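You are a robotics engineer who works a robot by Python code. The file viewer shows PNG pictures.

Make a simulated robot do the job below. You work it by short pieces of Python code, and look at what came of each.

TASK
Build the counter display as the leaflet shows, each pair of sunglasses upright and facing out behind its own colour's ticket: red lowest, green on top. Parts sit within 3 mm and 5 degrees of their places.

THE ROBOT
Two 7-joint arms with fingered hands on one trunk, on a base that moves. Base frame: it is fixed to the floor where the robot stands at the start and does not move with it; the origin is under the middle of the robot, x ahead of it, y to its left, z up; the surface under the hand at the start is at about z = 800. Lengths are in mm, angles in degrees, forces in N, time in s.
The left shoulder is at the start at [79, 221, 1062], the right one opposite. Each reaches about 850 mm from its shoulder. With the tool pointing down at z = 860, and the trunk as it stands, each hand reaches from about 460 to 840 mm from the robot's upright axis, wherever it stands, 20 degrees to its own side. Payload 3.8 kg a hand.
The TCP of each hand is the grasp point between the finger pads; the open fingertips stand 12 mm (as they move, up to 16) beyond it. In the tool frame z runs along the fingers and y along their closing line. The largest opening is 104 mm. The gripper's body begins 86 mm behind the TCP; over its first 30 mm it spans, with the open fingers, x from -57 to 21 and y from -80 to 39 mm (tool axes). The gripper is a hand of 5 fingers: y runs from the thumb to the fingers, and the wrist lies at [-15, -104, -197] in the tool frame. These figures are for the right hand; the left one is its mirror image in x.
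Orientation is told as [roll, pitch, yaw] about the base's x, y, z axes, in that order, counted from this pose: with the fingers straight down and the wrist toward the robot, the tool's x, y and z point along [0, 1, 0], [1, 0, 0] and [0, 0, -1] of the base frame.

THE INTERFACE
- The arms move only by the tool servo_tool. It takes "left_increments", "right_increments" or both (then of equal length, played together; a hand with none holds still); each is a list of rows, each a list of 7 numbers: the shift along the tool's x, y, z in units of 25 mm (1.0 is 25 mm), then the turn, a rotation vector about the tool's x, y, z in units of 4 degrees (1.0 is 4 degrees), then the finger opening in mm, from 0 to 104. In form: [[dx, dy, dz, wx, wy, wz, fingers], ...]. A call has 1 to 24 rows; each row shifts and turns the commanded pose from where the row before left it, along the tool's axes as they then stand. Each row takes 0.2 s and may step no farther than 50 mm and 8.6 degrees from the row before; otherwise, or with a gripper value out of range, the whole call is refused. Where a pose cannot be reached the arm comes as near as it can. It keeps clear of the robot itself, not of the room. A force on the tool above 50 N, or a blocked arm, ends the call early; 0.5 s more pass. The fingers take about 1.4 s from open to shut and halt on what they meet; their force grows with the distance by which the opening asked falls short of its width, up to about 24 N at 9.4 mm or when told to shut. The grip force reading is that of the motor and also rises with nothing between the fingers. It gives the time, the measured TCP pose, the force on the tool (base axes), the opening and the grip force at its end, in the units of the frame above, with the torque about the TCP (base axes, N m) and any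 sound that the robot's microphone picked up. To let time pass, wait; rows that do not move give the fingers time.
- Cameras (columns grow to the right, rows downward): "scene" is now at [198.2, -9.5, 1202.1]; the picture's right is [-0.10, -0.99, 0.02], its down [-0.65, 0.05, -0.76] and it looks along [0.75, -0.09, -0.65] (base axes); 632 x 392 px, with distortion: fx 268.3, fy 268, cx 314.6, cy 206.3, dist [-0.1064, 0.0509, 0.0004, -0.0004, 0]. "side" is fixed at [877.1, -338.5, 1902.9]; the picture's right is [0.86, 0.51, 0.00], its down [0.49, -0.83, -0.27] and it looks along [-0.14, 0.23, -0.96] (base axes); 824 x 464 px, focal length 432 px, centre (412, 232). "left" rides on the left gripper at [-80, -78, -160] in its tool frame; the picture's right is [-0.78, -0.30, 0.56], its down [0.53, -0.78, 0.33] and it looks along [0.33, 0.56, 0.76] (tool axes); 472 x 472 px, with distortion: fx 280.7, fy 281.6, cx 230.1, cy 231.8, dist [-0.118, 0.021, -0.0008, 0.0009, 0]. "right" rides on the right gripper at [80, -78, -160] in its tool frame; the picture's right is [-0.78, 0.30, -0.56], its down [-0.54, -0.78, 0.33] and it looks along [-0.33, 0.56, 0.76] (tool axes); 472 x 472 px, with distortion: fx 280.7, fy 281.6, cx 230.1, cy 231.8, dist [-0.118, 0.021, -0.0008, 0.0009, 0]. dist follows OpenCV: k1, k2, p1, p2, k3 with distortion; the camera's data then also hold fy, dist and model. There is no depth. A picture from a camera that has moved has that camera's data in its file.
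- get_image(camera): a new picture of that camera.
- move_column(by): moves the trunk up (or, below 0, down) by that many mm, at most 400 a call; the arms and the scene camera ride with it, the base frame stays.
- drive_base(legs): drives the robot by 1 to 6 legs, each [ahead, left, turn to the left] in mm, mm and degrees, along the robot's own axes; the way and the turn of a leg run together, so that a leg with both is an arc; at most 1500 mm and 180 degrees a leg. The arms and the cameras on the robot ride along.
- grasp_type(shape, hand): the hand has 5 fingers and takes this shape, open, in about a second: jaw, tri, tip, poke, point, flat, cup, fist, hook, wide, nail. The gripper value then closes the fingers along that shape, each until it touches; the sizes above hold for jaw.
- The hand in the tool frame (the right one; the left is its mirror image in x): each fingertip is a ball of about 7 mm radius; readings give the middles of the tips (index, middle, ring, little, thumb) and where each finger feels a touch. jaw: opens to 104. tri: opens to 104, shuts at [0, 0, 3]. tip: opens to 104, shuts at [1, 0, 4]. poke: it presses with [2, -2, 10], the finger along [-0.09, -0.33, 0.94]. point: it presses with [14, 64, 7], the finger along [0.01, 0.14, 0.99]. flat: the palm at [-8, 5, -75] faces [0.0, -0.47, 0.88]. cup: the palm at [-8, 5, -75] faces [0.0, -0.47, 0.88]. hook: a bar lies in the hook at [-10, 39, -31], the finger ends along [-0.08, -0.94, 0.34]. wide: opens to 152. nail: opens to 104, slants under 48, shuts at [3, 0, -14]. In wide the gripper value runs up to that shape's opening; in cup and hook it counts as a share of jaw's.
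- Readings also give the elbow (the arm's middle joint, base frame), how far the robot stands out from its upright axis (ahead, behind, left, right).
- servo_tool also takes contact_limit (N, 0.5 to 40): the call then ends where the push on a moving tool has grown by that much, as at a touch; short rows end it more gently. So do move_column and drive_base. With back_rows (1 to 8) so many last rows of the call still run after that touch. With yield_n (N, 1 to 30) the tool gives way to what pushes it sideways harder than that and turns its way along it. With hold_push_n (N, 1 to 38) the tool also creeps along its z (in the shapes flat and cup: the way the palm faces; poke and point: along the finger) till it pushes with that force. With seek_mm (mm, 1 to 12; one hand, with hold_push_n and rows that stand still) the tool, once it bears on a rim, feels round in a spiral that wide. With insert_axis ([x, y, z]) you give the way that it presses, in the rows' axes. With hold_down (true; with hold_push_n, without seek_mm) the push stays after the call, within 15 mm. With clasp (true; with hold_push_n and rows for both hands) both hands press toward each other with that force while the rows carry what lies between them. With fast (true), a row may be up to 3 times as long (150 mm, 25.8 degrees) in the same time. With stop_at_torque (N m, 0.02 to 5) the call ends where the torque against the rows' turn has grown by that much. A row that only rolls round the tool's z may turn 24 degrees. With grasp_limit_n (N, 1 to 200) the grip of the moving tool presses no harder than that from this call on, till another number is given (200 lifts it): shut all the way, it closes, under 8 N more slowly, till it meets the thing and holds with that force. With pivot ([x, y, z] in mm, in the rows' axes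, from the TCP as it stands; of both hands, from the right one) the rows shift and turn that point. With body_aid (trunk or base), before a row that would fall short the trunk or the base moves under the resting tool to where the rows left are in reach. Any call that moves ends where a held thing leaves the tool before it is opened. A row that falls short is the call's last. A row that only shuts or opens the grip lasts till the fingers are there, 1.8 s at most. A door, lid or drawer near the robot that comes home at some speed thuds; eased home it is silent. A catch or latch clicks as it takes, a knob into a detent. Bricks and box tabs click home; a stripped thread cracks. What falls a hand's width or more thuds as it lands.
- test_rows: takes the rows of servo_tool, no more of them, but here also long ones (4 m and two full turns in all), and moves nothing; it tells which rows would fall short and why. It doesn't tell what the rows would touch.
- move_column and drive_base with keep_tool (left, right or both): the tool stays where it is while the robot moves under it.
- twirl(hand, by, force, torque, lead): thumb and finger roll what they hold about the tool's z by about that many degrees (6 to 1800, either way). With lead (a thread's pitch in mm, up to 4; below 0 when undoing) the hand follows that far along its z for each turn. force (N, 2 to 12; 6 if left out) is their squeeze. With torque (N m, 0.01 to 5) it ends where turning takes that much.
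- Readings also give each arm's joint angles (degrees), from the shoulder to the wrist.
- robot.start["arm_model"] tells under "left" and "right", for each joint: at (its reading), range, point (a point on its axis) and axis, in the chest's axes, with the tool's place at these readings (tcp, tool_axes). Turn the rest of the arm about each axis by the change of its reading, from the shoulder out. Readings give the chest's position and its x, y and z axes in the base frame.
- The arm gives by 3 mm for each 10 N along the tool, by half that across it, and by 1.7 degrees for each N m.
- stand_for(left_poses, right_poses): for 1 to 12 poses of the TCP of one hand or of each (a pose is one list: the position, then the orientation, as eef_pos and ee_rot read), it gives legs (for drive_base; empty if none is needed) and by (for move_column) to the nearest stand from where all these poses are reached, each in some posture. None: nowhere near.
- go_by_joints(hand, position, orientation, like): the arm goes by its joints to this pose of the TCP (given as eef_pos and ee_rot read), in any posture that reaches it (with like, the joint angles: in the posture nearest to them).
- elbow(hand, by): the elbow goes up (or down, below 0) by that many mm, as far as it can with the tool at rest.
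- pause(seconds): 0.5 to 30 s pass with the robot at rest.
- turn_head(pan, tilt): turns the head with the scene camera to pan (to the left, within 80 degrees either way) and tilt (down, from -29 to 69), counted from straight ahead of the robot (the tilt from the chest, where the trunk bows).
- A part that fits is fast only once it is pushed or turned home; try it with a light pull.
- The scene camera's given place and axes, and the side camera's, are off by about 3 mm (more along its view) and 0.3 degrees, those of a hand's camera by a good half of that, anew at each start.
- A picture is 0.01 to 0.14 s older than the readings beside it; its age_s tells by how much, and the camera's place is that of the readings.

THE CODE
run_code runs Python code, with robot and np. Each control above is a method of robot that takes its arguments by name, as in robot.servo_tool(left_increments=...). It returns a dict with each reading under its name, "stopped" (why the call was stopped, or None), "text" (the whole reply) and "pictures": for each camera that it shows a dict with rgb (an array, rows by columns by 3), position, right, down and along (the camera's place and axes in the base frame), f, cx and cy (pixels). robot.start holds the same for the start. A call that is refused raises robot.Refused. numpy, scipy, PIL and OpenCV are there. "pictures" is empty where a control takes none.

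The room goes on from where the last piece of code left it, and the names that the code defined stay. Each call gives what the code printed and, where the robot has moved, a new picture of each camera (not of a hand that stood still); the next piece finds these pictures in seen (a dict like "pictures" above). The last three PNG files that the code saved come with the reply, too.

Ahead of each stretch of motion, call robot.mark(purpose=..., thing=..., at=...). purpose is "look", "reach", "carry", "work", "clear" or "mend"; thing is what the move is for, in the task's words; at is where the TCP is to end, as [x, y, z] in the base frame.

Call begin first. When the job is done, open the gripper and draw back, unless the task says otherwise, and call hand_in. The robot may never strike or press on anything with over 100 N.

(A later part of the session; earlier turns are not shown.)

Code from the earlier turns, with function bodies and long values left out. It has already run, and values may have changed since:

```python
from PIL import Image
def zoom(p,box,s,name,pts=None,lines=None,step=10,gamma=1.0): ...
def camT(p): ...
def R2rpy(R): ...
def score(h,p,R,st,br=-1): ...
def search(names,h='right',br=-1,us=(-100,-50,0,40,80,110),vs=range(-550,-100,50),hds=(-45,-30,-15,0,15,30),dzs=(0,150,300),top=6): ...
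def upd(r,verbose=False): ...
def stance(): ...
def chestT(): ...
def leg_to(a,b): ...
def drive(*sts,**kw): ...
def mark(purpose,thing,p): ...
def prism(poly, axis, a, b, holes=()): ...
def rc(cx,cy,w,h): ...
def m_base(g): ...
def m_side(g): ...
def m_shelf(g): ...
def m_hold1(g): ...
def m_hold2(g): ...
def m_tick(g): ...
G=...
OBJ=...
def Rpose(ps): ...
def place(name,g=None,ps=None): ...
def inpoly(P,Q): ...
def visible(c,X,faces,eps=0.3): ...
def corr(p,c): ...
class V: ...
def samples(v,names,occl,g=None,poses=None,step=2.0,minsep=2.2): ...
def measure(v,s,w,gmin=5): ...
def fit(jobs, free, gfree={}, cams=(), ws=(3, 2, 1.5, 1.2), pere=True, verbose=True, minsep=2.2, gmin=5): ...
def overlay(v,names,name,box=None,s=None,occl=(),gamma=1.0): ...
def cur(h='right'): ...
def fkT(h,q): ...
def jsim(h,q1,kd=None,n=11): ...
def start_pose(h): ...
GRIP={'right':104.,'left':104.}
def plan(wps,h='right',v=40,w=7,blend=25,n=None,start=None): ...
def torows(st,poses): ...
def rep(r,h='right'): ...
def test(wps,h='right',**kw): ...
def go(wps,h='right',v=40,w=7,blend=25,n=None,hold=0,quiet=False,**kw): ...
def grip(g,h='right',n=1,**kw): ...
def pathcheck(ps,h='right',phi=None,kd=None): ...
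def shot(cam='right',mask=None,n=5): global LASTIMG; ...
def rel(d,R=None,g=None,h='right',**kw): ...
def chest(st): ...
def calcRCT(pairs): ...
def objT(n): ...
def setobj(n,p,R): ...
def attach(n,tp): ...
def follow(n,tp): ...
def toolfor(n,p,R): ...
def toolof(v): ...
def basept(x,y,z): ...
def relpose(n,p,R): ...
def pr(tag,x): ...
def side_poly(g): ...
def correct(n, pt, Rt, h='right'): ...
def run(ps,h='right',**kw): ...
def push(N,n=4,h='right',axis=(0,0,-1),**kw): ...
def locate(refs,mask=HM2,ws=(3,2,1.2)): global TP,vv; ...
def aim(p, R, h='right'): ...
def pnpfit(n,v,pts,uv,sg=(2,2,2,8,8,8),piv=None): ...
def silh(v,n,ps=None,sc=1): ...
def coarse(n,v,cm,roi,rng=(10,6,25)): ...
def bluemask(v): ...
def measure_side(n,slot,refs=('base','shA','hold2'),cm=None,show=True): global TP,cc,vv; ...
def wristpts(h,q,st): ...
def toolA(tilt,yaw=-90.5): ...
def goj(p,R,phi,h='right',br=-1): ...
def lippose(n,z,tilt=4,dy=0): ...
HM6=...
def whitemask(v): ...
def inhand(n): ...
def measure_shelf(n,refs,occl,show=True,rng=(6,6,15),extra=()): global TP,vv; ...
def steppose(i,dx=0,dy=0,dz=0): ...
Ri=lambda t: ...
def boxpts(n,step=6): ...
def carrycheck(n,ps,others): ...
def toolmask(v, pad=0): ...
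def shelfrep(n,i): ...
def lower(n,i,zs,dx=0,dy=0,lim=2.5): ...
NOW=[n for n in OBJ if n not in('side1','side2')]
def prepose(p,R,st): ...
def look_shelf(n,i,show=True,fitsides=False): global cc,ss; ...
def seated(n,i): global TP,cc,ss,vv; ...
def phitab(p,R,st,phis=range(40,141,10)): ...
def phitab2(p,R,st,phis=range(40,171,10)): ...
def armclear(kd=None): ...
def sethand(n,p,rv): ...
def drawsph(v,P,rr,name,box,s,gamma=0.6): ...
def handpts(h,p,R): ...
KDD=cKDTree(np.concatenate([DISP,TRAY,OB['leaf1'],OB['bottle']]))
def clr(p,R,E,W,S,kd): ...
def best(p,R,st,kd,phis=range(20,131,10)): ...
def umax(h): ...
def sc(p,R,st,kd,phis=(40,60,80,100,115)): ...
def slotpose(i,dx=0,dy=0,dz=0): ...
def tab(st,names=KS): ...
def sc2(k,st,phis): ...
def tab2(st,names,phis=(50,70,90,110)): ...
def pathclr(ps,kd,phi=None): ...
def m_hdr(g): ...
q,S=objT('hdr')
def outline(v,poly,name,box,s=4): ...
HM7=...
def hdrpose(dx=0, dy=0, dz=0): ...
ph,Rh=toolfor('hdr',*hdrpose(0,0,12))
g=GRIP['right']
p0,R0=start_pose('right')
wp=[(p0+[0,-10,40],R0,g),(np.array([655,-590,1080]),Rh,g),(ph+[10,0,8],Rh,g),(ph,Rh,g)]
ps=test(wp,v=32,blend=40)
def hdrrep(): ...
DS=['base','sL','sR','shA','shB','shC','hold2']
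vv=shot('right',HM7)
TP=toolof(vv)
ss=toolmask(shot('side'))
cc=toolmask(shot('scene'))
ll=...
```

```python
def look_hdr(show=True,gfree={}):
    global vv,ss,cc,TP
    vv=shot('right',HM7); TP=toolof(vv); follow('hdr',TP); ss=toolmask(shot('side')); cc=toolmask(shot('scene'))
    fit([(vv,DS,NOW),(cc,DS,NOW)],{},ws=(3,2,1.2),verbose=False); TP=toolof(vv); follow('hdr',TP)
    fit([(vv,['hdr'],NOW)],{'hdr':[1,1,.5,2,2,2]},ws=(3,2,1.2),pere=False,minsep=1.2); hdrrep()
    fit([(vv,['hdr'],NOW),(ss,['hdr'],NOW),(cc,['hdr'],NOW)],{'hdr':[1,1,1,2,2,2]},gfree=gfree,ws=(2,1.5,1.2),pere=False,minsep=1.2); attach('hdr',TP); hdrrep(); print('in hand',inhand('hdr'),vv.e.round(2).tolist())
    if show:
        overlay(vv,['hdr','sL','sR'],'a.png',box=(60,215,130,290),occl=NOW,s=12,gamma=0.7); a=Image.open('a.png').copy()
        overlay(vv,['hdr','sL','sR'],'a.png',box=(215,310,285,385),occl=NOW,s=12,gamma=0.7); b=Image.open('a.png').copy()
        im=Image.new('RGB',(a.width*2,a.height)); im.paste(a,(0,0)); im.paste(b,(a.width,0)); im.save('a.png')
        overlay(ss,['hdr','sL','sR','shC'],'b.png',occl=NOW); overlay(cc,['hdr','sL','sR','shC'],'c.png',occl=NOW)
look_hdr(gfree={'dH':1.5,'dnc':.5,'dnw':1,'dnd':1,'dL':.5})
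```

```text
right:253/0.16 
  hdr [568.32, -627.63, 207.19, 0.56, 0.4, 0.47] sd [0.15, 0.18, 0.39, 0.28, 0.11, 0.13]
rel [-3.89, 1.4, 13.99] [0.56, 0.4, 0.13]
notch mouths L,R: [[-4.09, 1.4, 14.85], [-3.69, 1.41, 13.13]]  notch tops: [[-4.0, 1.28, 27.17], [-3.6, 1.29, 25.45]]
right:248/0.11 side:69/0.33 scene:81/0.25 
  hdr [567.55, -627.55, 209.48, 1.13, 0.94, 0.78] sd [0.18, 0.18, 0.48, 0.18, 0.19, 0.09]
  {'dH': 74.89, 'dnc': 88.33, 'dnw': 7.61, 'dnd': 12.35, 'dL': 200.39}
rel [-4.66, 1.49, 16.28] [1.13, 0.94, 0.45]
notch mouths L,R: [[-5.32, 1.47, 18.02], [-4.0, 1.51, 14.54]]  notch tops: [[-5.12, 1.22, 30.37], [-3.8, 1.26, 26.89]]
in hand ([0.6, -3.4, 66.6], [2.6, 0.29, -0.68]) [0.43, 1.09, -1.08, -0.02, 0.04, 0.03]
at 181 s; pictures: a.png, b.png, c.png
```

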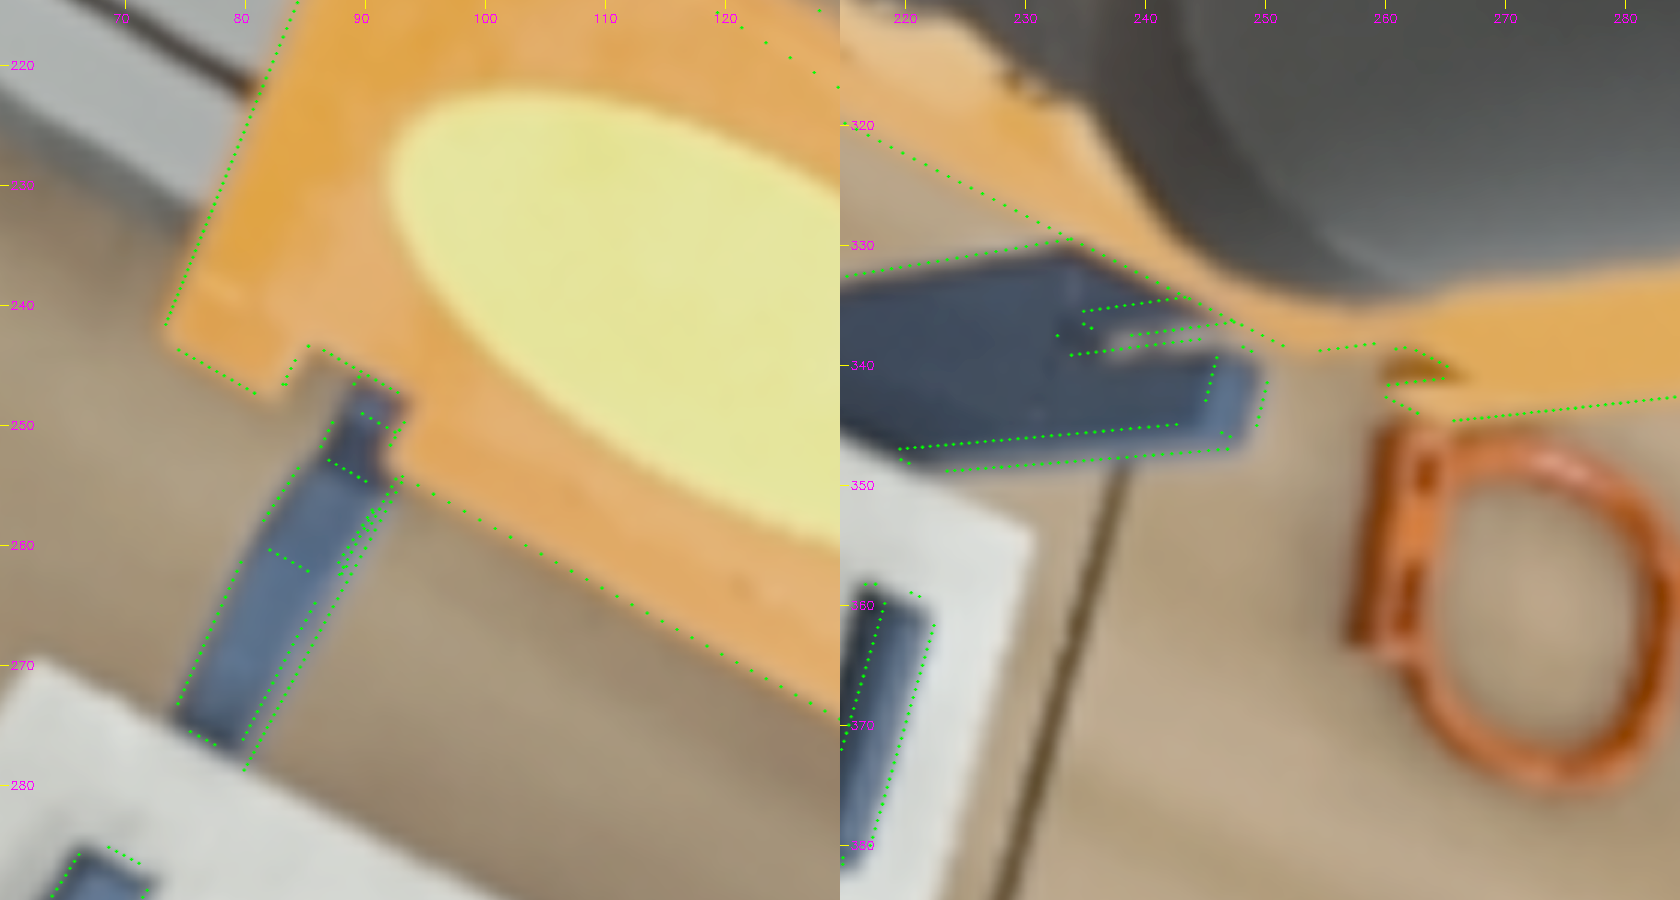

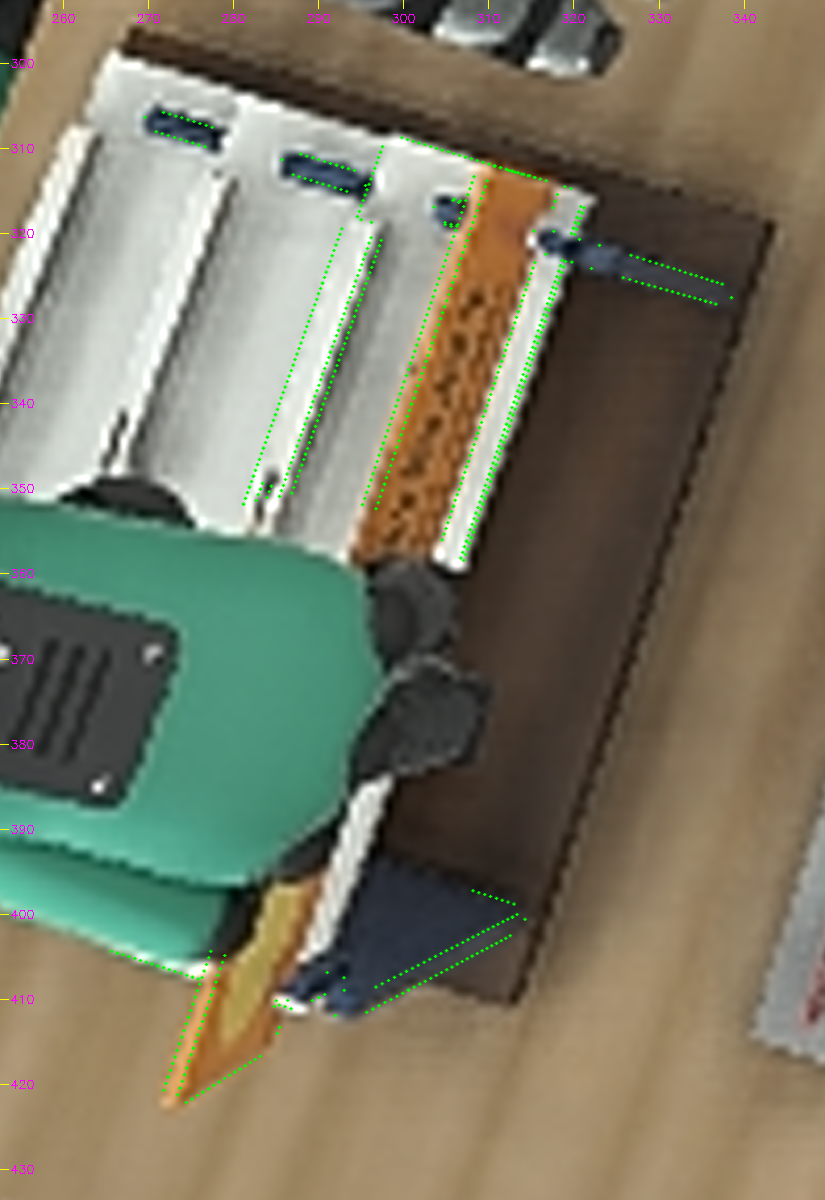

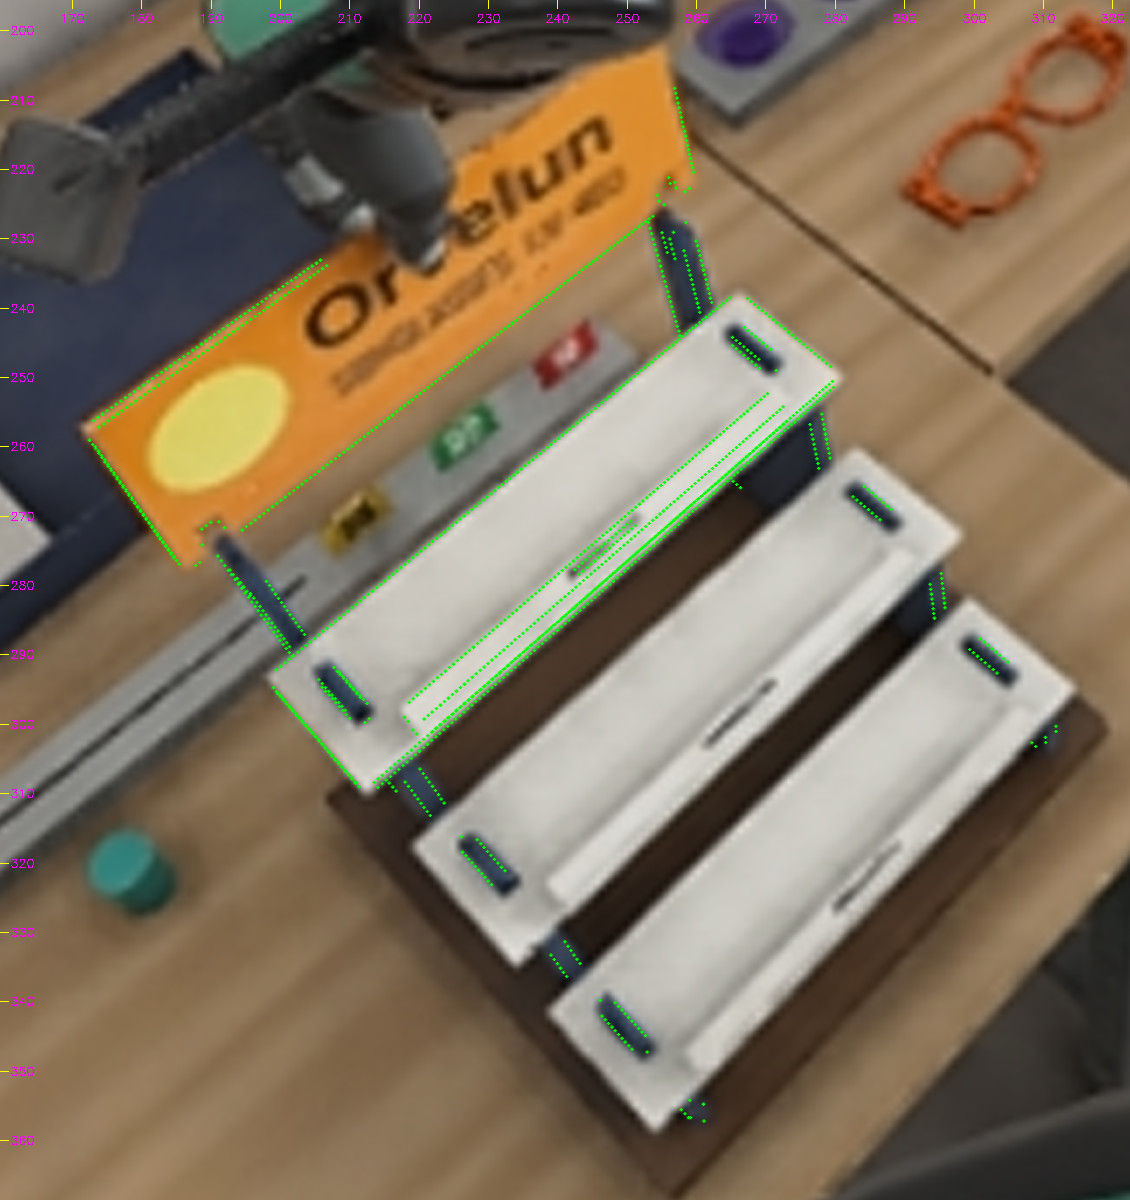

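```python
q,S=objT('hdr'); d=76-G['dH']; G['dH']=76; setobj('hdr',q-S@[0,0,d],S)
fit([(vv,['hdr'],NOW),(cc,['hdr'],NOW)],{'hdr':[1,1,1,2,2,2]},ws=(1.5,1.2),pere=False,minsep=1.2); attach('hdr',TP); hdrrep()
pa,Ra=correct('hdr',*hdrpose(-0.2,0,3))
r=go([(pa,Ra,GRIP['right'])],v=4,contact_limit=3)
look_hdr()
```

```text
right:253/0.11 scene:83/0.22 
  hdr [567.62, -627.53, 209.38, 1.24, 0.44, 0.83] sd [0.16, 0.14, 0.42, 0.2, 0.12, 0.1]
rel [-4.59, 1.5, 16.19] [1.24, 0.44, 0.5]
notch mouths L,R: [[-5.34, 1.48, 18.09], [-3.84, 1.53, 14.29]]  notch tops: [[-5.25, 1.21, 30.44], [-3.75, 1.26, 26.64]]
t 182.3 stop None | p [ 573.  -628.3 1062.3] rpy [-0.2 -2.3 -0.6] F [-0.6  0.1 -0.4] T [0.0, 0.0, 0.0] gap 0.0 gf 13.8 q [43, 46, -62, 121, 26, -76, 58] E [ 251. -895. 1225.]
   > right_touch: [[9.0, 2.3, 3.2], [-8.9, 2.1, 2.8], -, -, [-0.5, -1.1, 3.0]]
   > right joints allow a turn about the tool's z of: [50.0, -220.0]
   > stops so far: 1
right:248/0.11 
  hdr [571.81, -628.1, 193.64, 0.21, -0.19, 0.3] sd [0.15, 0.15, 0.38, 0.22, 0.11, 0.11]
rel [-0.4, 0.91, 0.44] [0.21, -0.19, -0.03]
notch mouths L,R: [[-0.36, 0.91, 0.77], [-0.45, 0.91, 0.12]]  notch tops: [[-0.4, 0.87, 13.12], [-0.49, 0.87, 12.47]]
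right:249/0.11 side:62/0.31 scene:77/0.14 
  hdr [571.71, -628.05, 193.99, 0.33, -0.27, 0.37] sd [0.12, 0.13, 0.28, 0.16, 0.1, 0.08]
rel [-0.51, 0.96, 0.8] [0.33, -0.27, 0.04]
notch mouths L,R: [[-0.56, 0.95, 1.3], [-0.45, 0.96, 0.29]]  notch tops: [[-0.62, 0.88, 13.65], [-0.51, 0.89, 12.64]]
in hand ([0.7, -3.4, 66.4], [2.1, 0.5, -0.8]) [-0.19, 0.77, -0.89, -0.07, 0.12, 0.04]
at 182 s; pictures: scene, right, side, a.png, b.png, c.png
```

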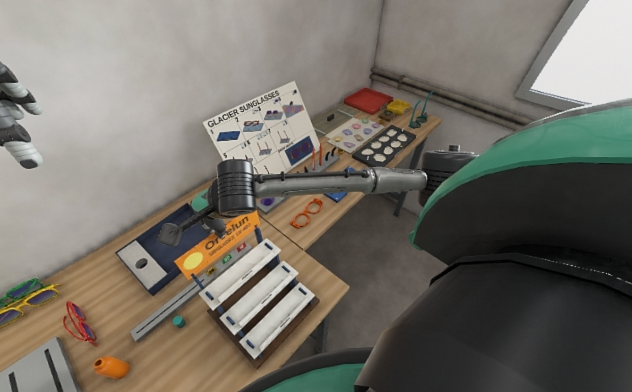

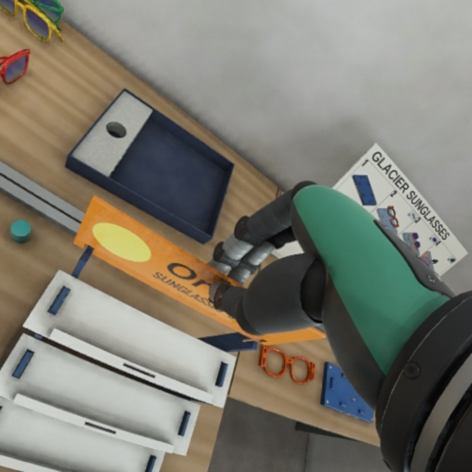

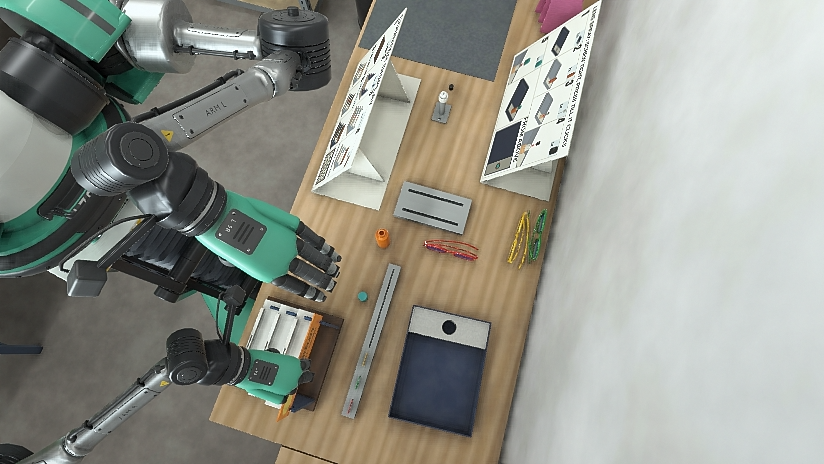

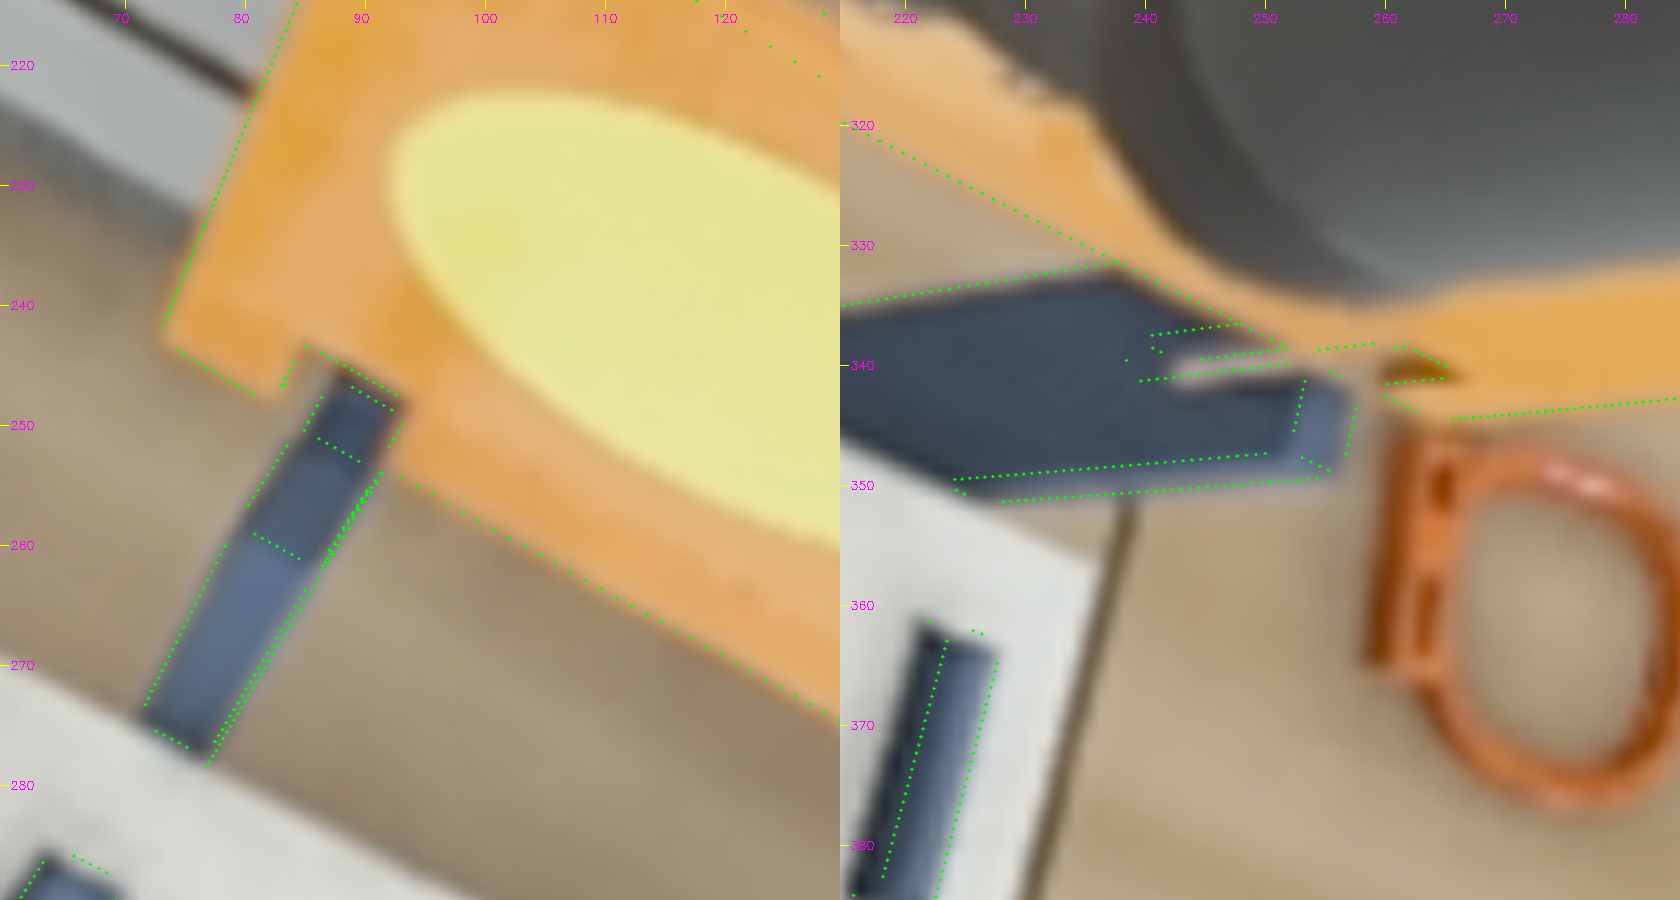

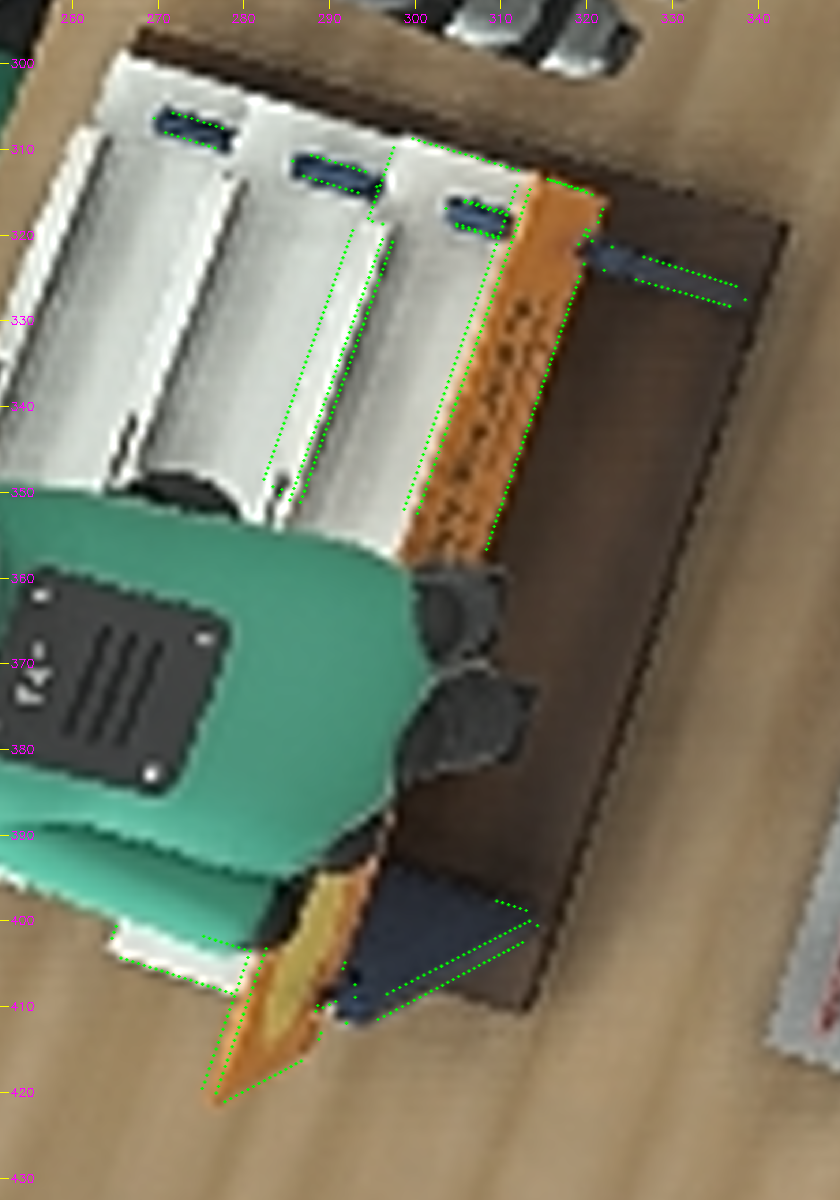

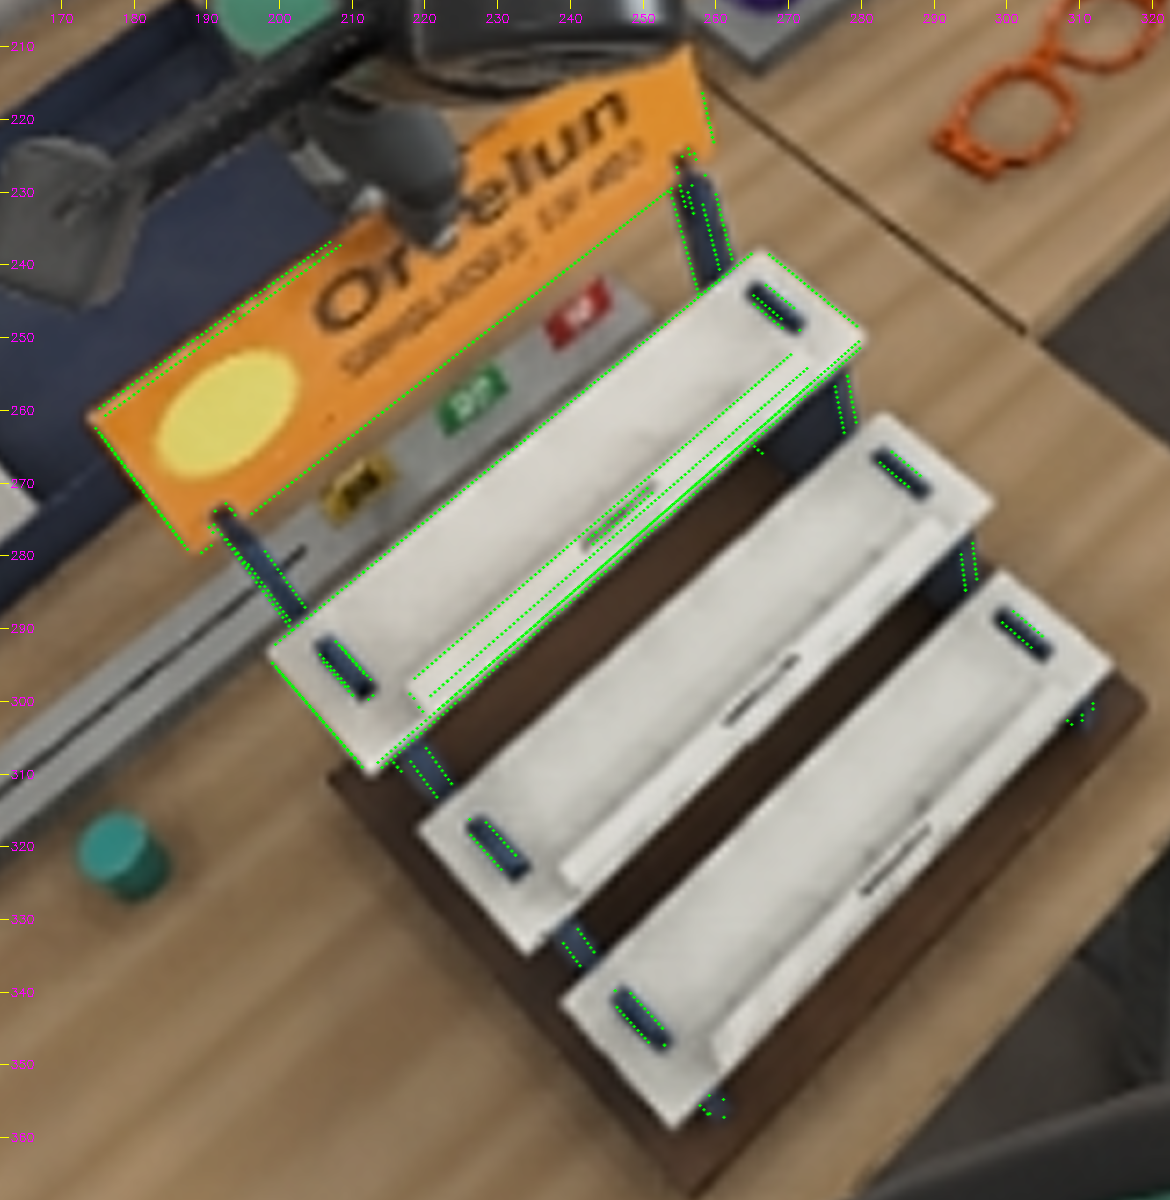

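```python
mark('work','header',toolfor('hdr',*hdrpose(0,0,-38))[0])
ps=[(*correct('hdr',*hdrpose(-0.4,dy,z)),GRIP['right']) for dy,z in [(-0.3,1.2),(-0.3,0.5),(-0.2,-1.5),(-0.1,-4),(0,-7),(0,-9)]]
r=run(ps,contact_limit=2.5)
look_hdr()
```

```text
t 183.9 stop stopped in row 5 (right hand): the force on the tool changed by as much as was asked; the commanded pose now lies on the row's line, as far along as the tool got | p [ 573.4 -631.4 1059.5] rpy [-0.5 -2.  -0.5] F [ 0.3 -0.8  1.1] T [0.01, 0.01, -0.01] gap 0.0 gf 13.9 q [43, 46, -62, 121, 26, -76, 57] E [ 251. -895. 1225.]
   > right_touch: [[8.2, 2.5, 3.1], [-8.6, 1.6, 3.1], -, -, [0.0, -0.4, 2.8]]
   > right joints allow a turn about the tool's z of: [50.0, -220.0]
   > stops so far: 1
right:249/0.11 
  hdr [571.56, -630.88, 191.24, 0.09, 0.35, 0.38] sd [0.15, 0.15, 0.38, 0.21, 0.11, 0.11]
rel [-0.67, -1.87, -1.95] [0.09, 0.35, 0.05]
notch mouths L,R: [[-0.74, -1.87, -1.81], [-0.59, -1.87, -2.09]]  notch tops: [[-0.66, -1.89, 10.54], [-0.52, -1.89, 10.26]]
right:250/0.11 side:62/0.28 scene:73/0.16 
  hdr [571.5, -630.81, 191.49, 0.24, 0.29, 0.46] sd [0.12, 0.13, 0.28, 0.16, 0.1, 0.08]
rel [-0.73, -1.8, -1.71] [0.24, 0.29, 0.13]
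notch mouths L,R: [[-0.92, -1.8, -1.33], [-0.54, -1.8, -2.08]]  notch tops: [[-0.86, -1.85, 11.02], [-0.48, -1.85, 10.27]]
in hand ([0.9, -3.7, 66.3], [2.31, 0.74, -0.86]) [-0.11, 0.8, -0.89, -0.12, 0.1, 0.07]
at 184 s; pictures: scene, side, a.png, b.png, c.png
```

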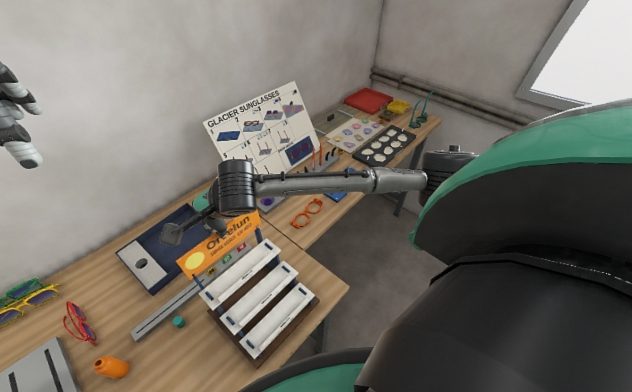

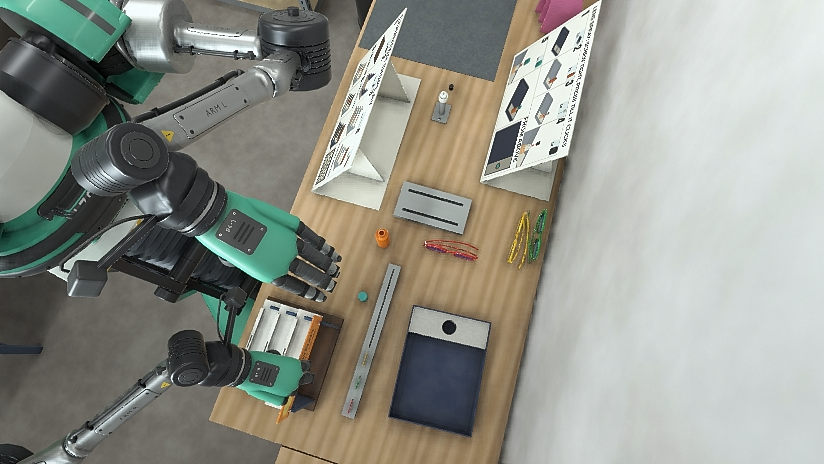

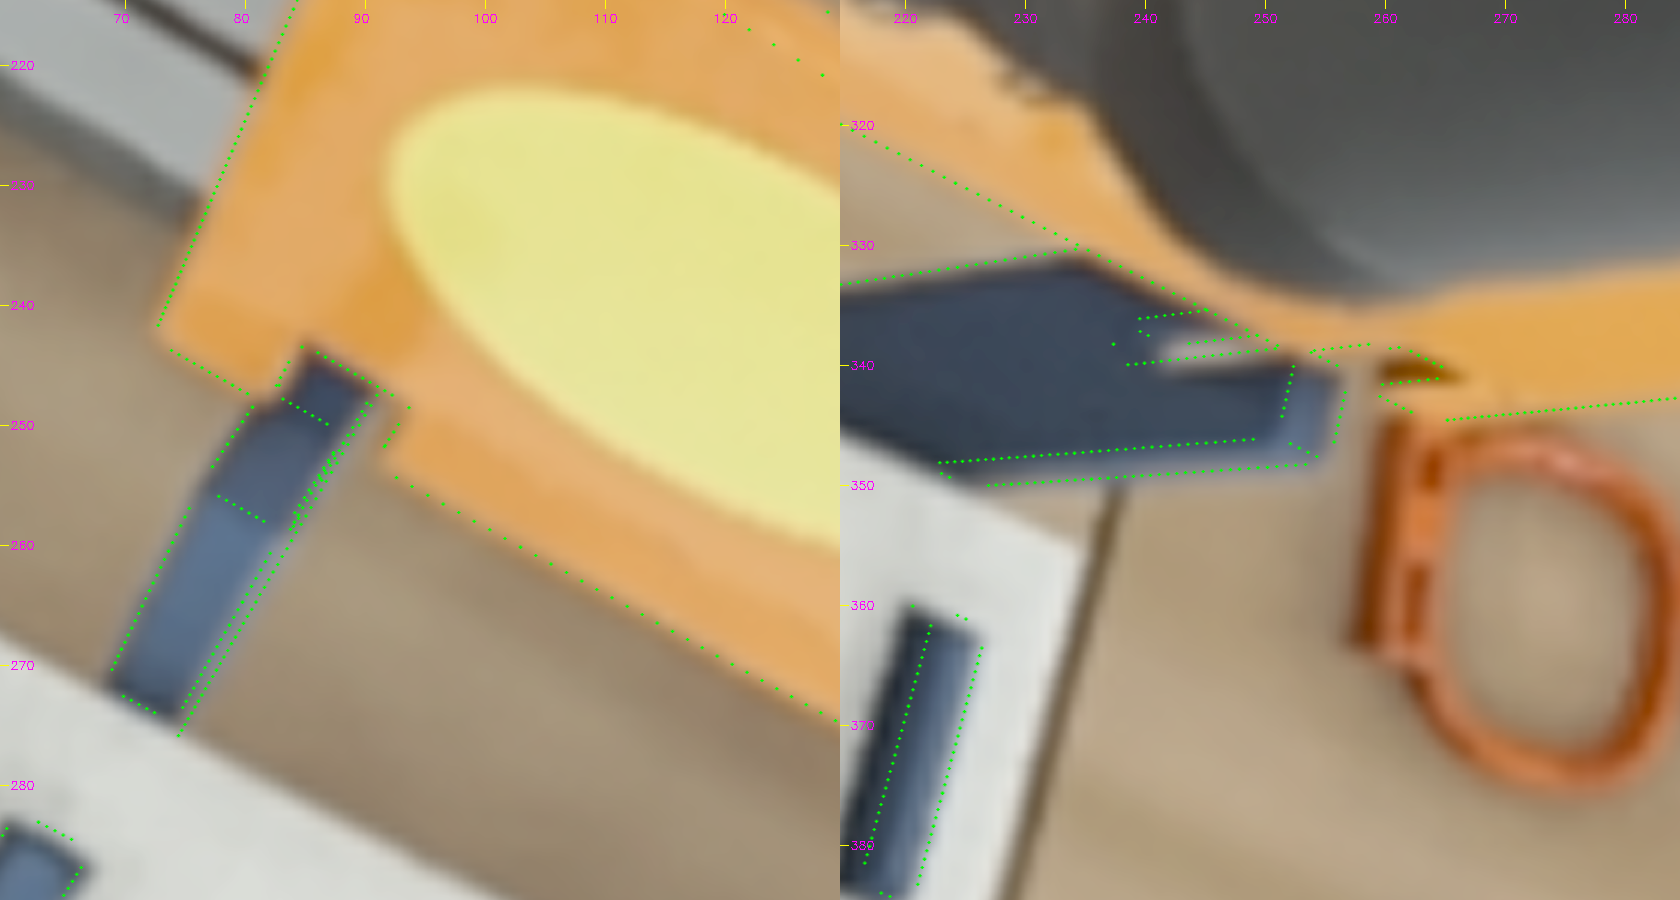

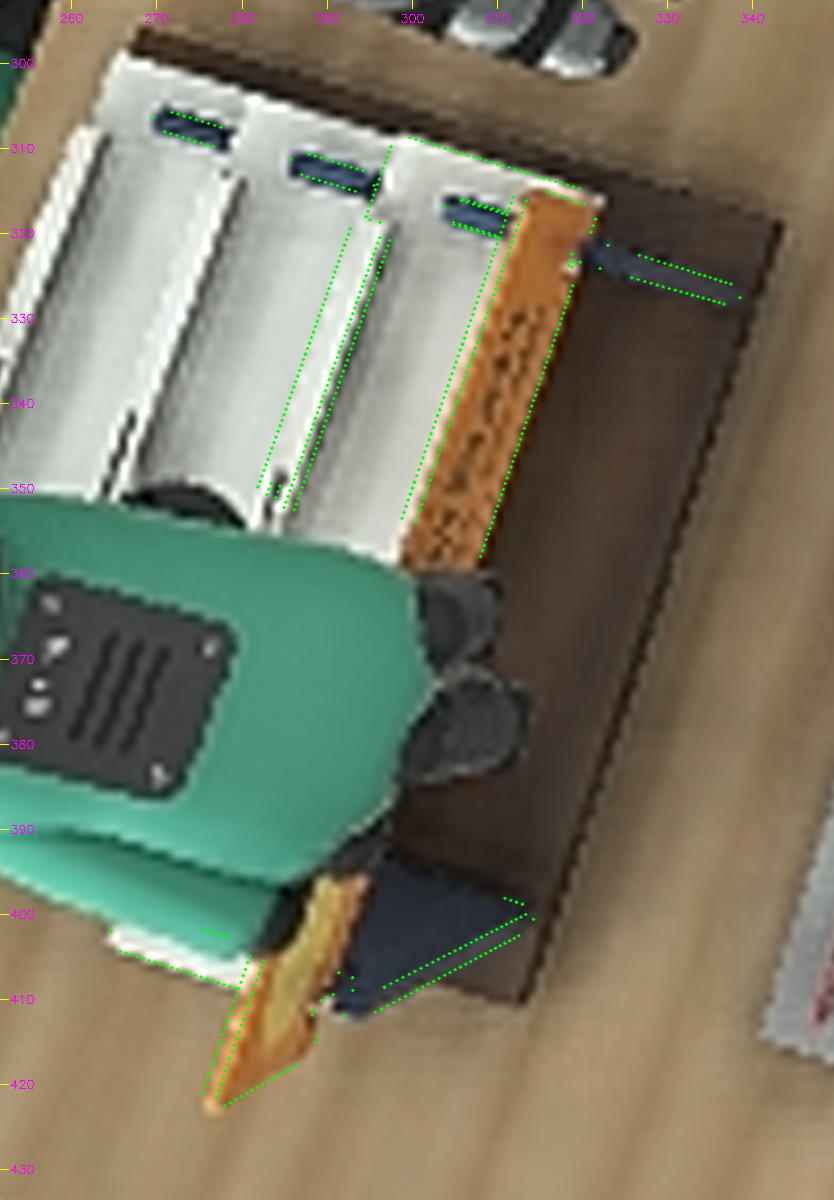

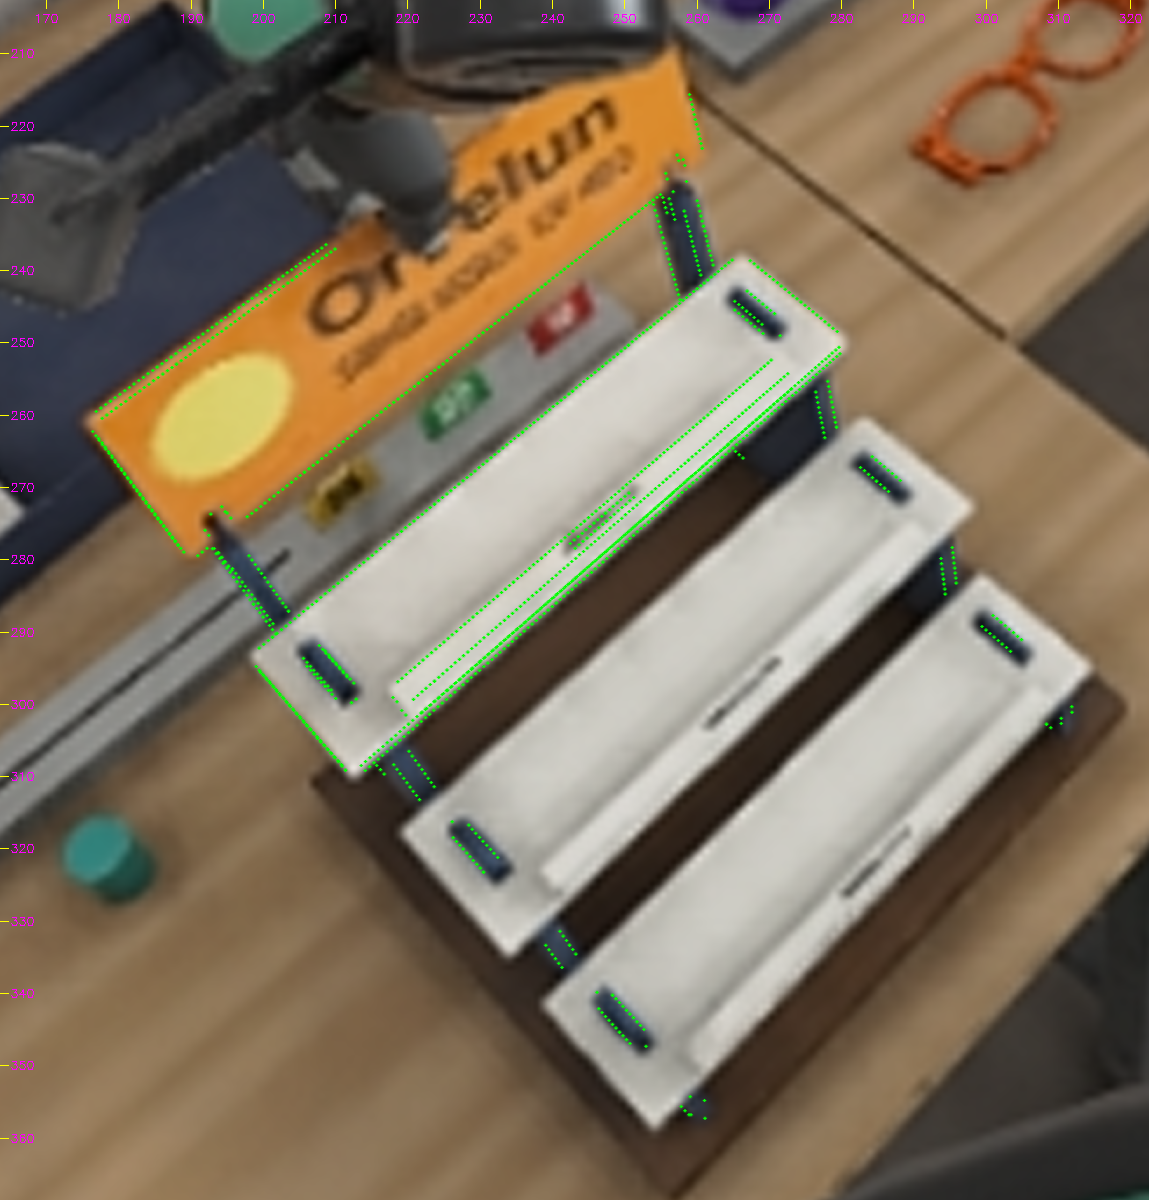

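```python
G['dH']=75; q,S=objT('hdr'); setobj('hdr',q+S@[-0.3,0,1],S)
fit([(vv,['hdr'],NOW),(cc,['hdr'],NOW)],{'hdr':[1,1,.2,2,2,2]},ws=(1.5,1.2),pere=False,minsep=1.2); attach('hdr',TP); hdrrep()
ps=[(*correct('hdr',*hdrpose(dx,dy,z)),GRIP['right']) for dx,dy,z in [(-0.6,-1.0,1),(0,-0.2,1.2),(0,-0.2,1.2)]]
r=run(ps)
look_hdr()
```

```text
right:248/0.11 scene:72/0.10 
  hdr [571.16, -630.85, 192.44, 0.22, 0.59, 0.47] sd [0.1, 0.13, 0.19, 0.18, 0.1, 0.09]
rel [-1.07, -1.84, -0.75] [0.22, 0.59, 0.14]
notch mouths L,R: [[-1.28, -1.84, -0.41], [-0.86, -1.84, -1.09]]  notch tops: [[-1.15, -1.89, 11.94], [-0.73, -1.89, 11.26]]
t 184.5 stop None | p [ 573.8 -627.6 1062.2] rpy [-0.9 -2.2 -0.5] F [ 0.1  0.6 -0.6] T [-0.0, -0.02, 0.01] gap 0.0 gf 13.6 q [43, 45, -62, 121, 26, -77, 57] E [ 256. -895. 1223.]
   > right_touch: [[8.6, 1.0, 3.2], [-9.1, 2.5, 2.8], -, -, [0.6, -0.7, 3.0]]
   > right joints allow a turn about the tool's z of: [50.0, -220.0]
   > stops so far: 1
right:257/0.09 
  hdr [572.3, -628.49, 194.66, -0.21, 0.24, 0.46] sd [0.15, 0.14, 0.38, 0.21, 0.11, 0.11]
rel [0.09, 0.52, 1.46] [-0.21, 0.24, 0.13]
notch mouths L,R: [[-0.11, 0.52, 1.14], [0.28, 0.52, 1.78]]  notch tops: [[-0.06, 0.56, 13.49], [0.33, 0.56, 14.13]]
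right:255/0.10 side:74/0.38 scene:73/0.11 
  hdr [572.52, -628.55, 194.01, -0.38, 0.37, 0.36] sd [0.11, 0.13, 0.27, 0.16, 0.1, 0.08]
rel [0.31, 0.46, 0.81] [-0.38, 0.37, 0.03]
notch mouths L,R: [[0.26, 0.46, 0.22], [0.36, 0.46, 1.4]]  notch tops: [[0.34, 0.54, 12.57], [0.44, 0.54, 13.75]]
in hand ([0.8, -3.6, 66.3], [2.68, 0.45, -0.78]) [-0.3, 0.97, 0.09, -0.17, 0.04, 0.03]
at 185 s; pictures: scene, right, side, a.png, b.png, c.png
```

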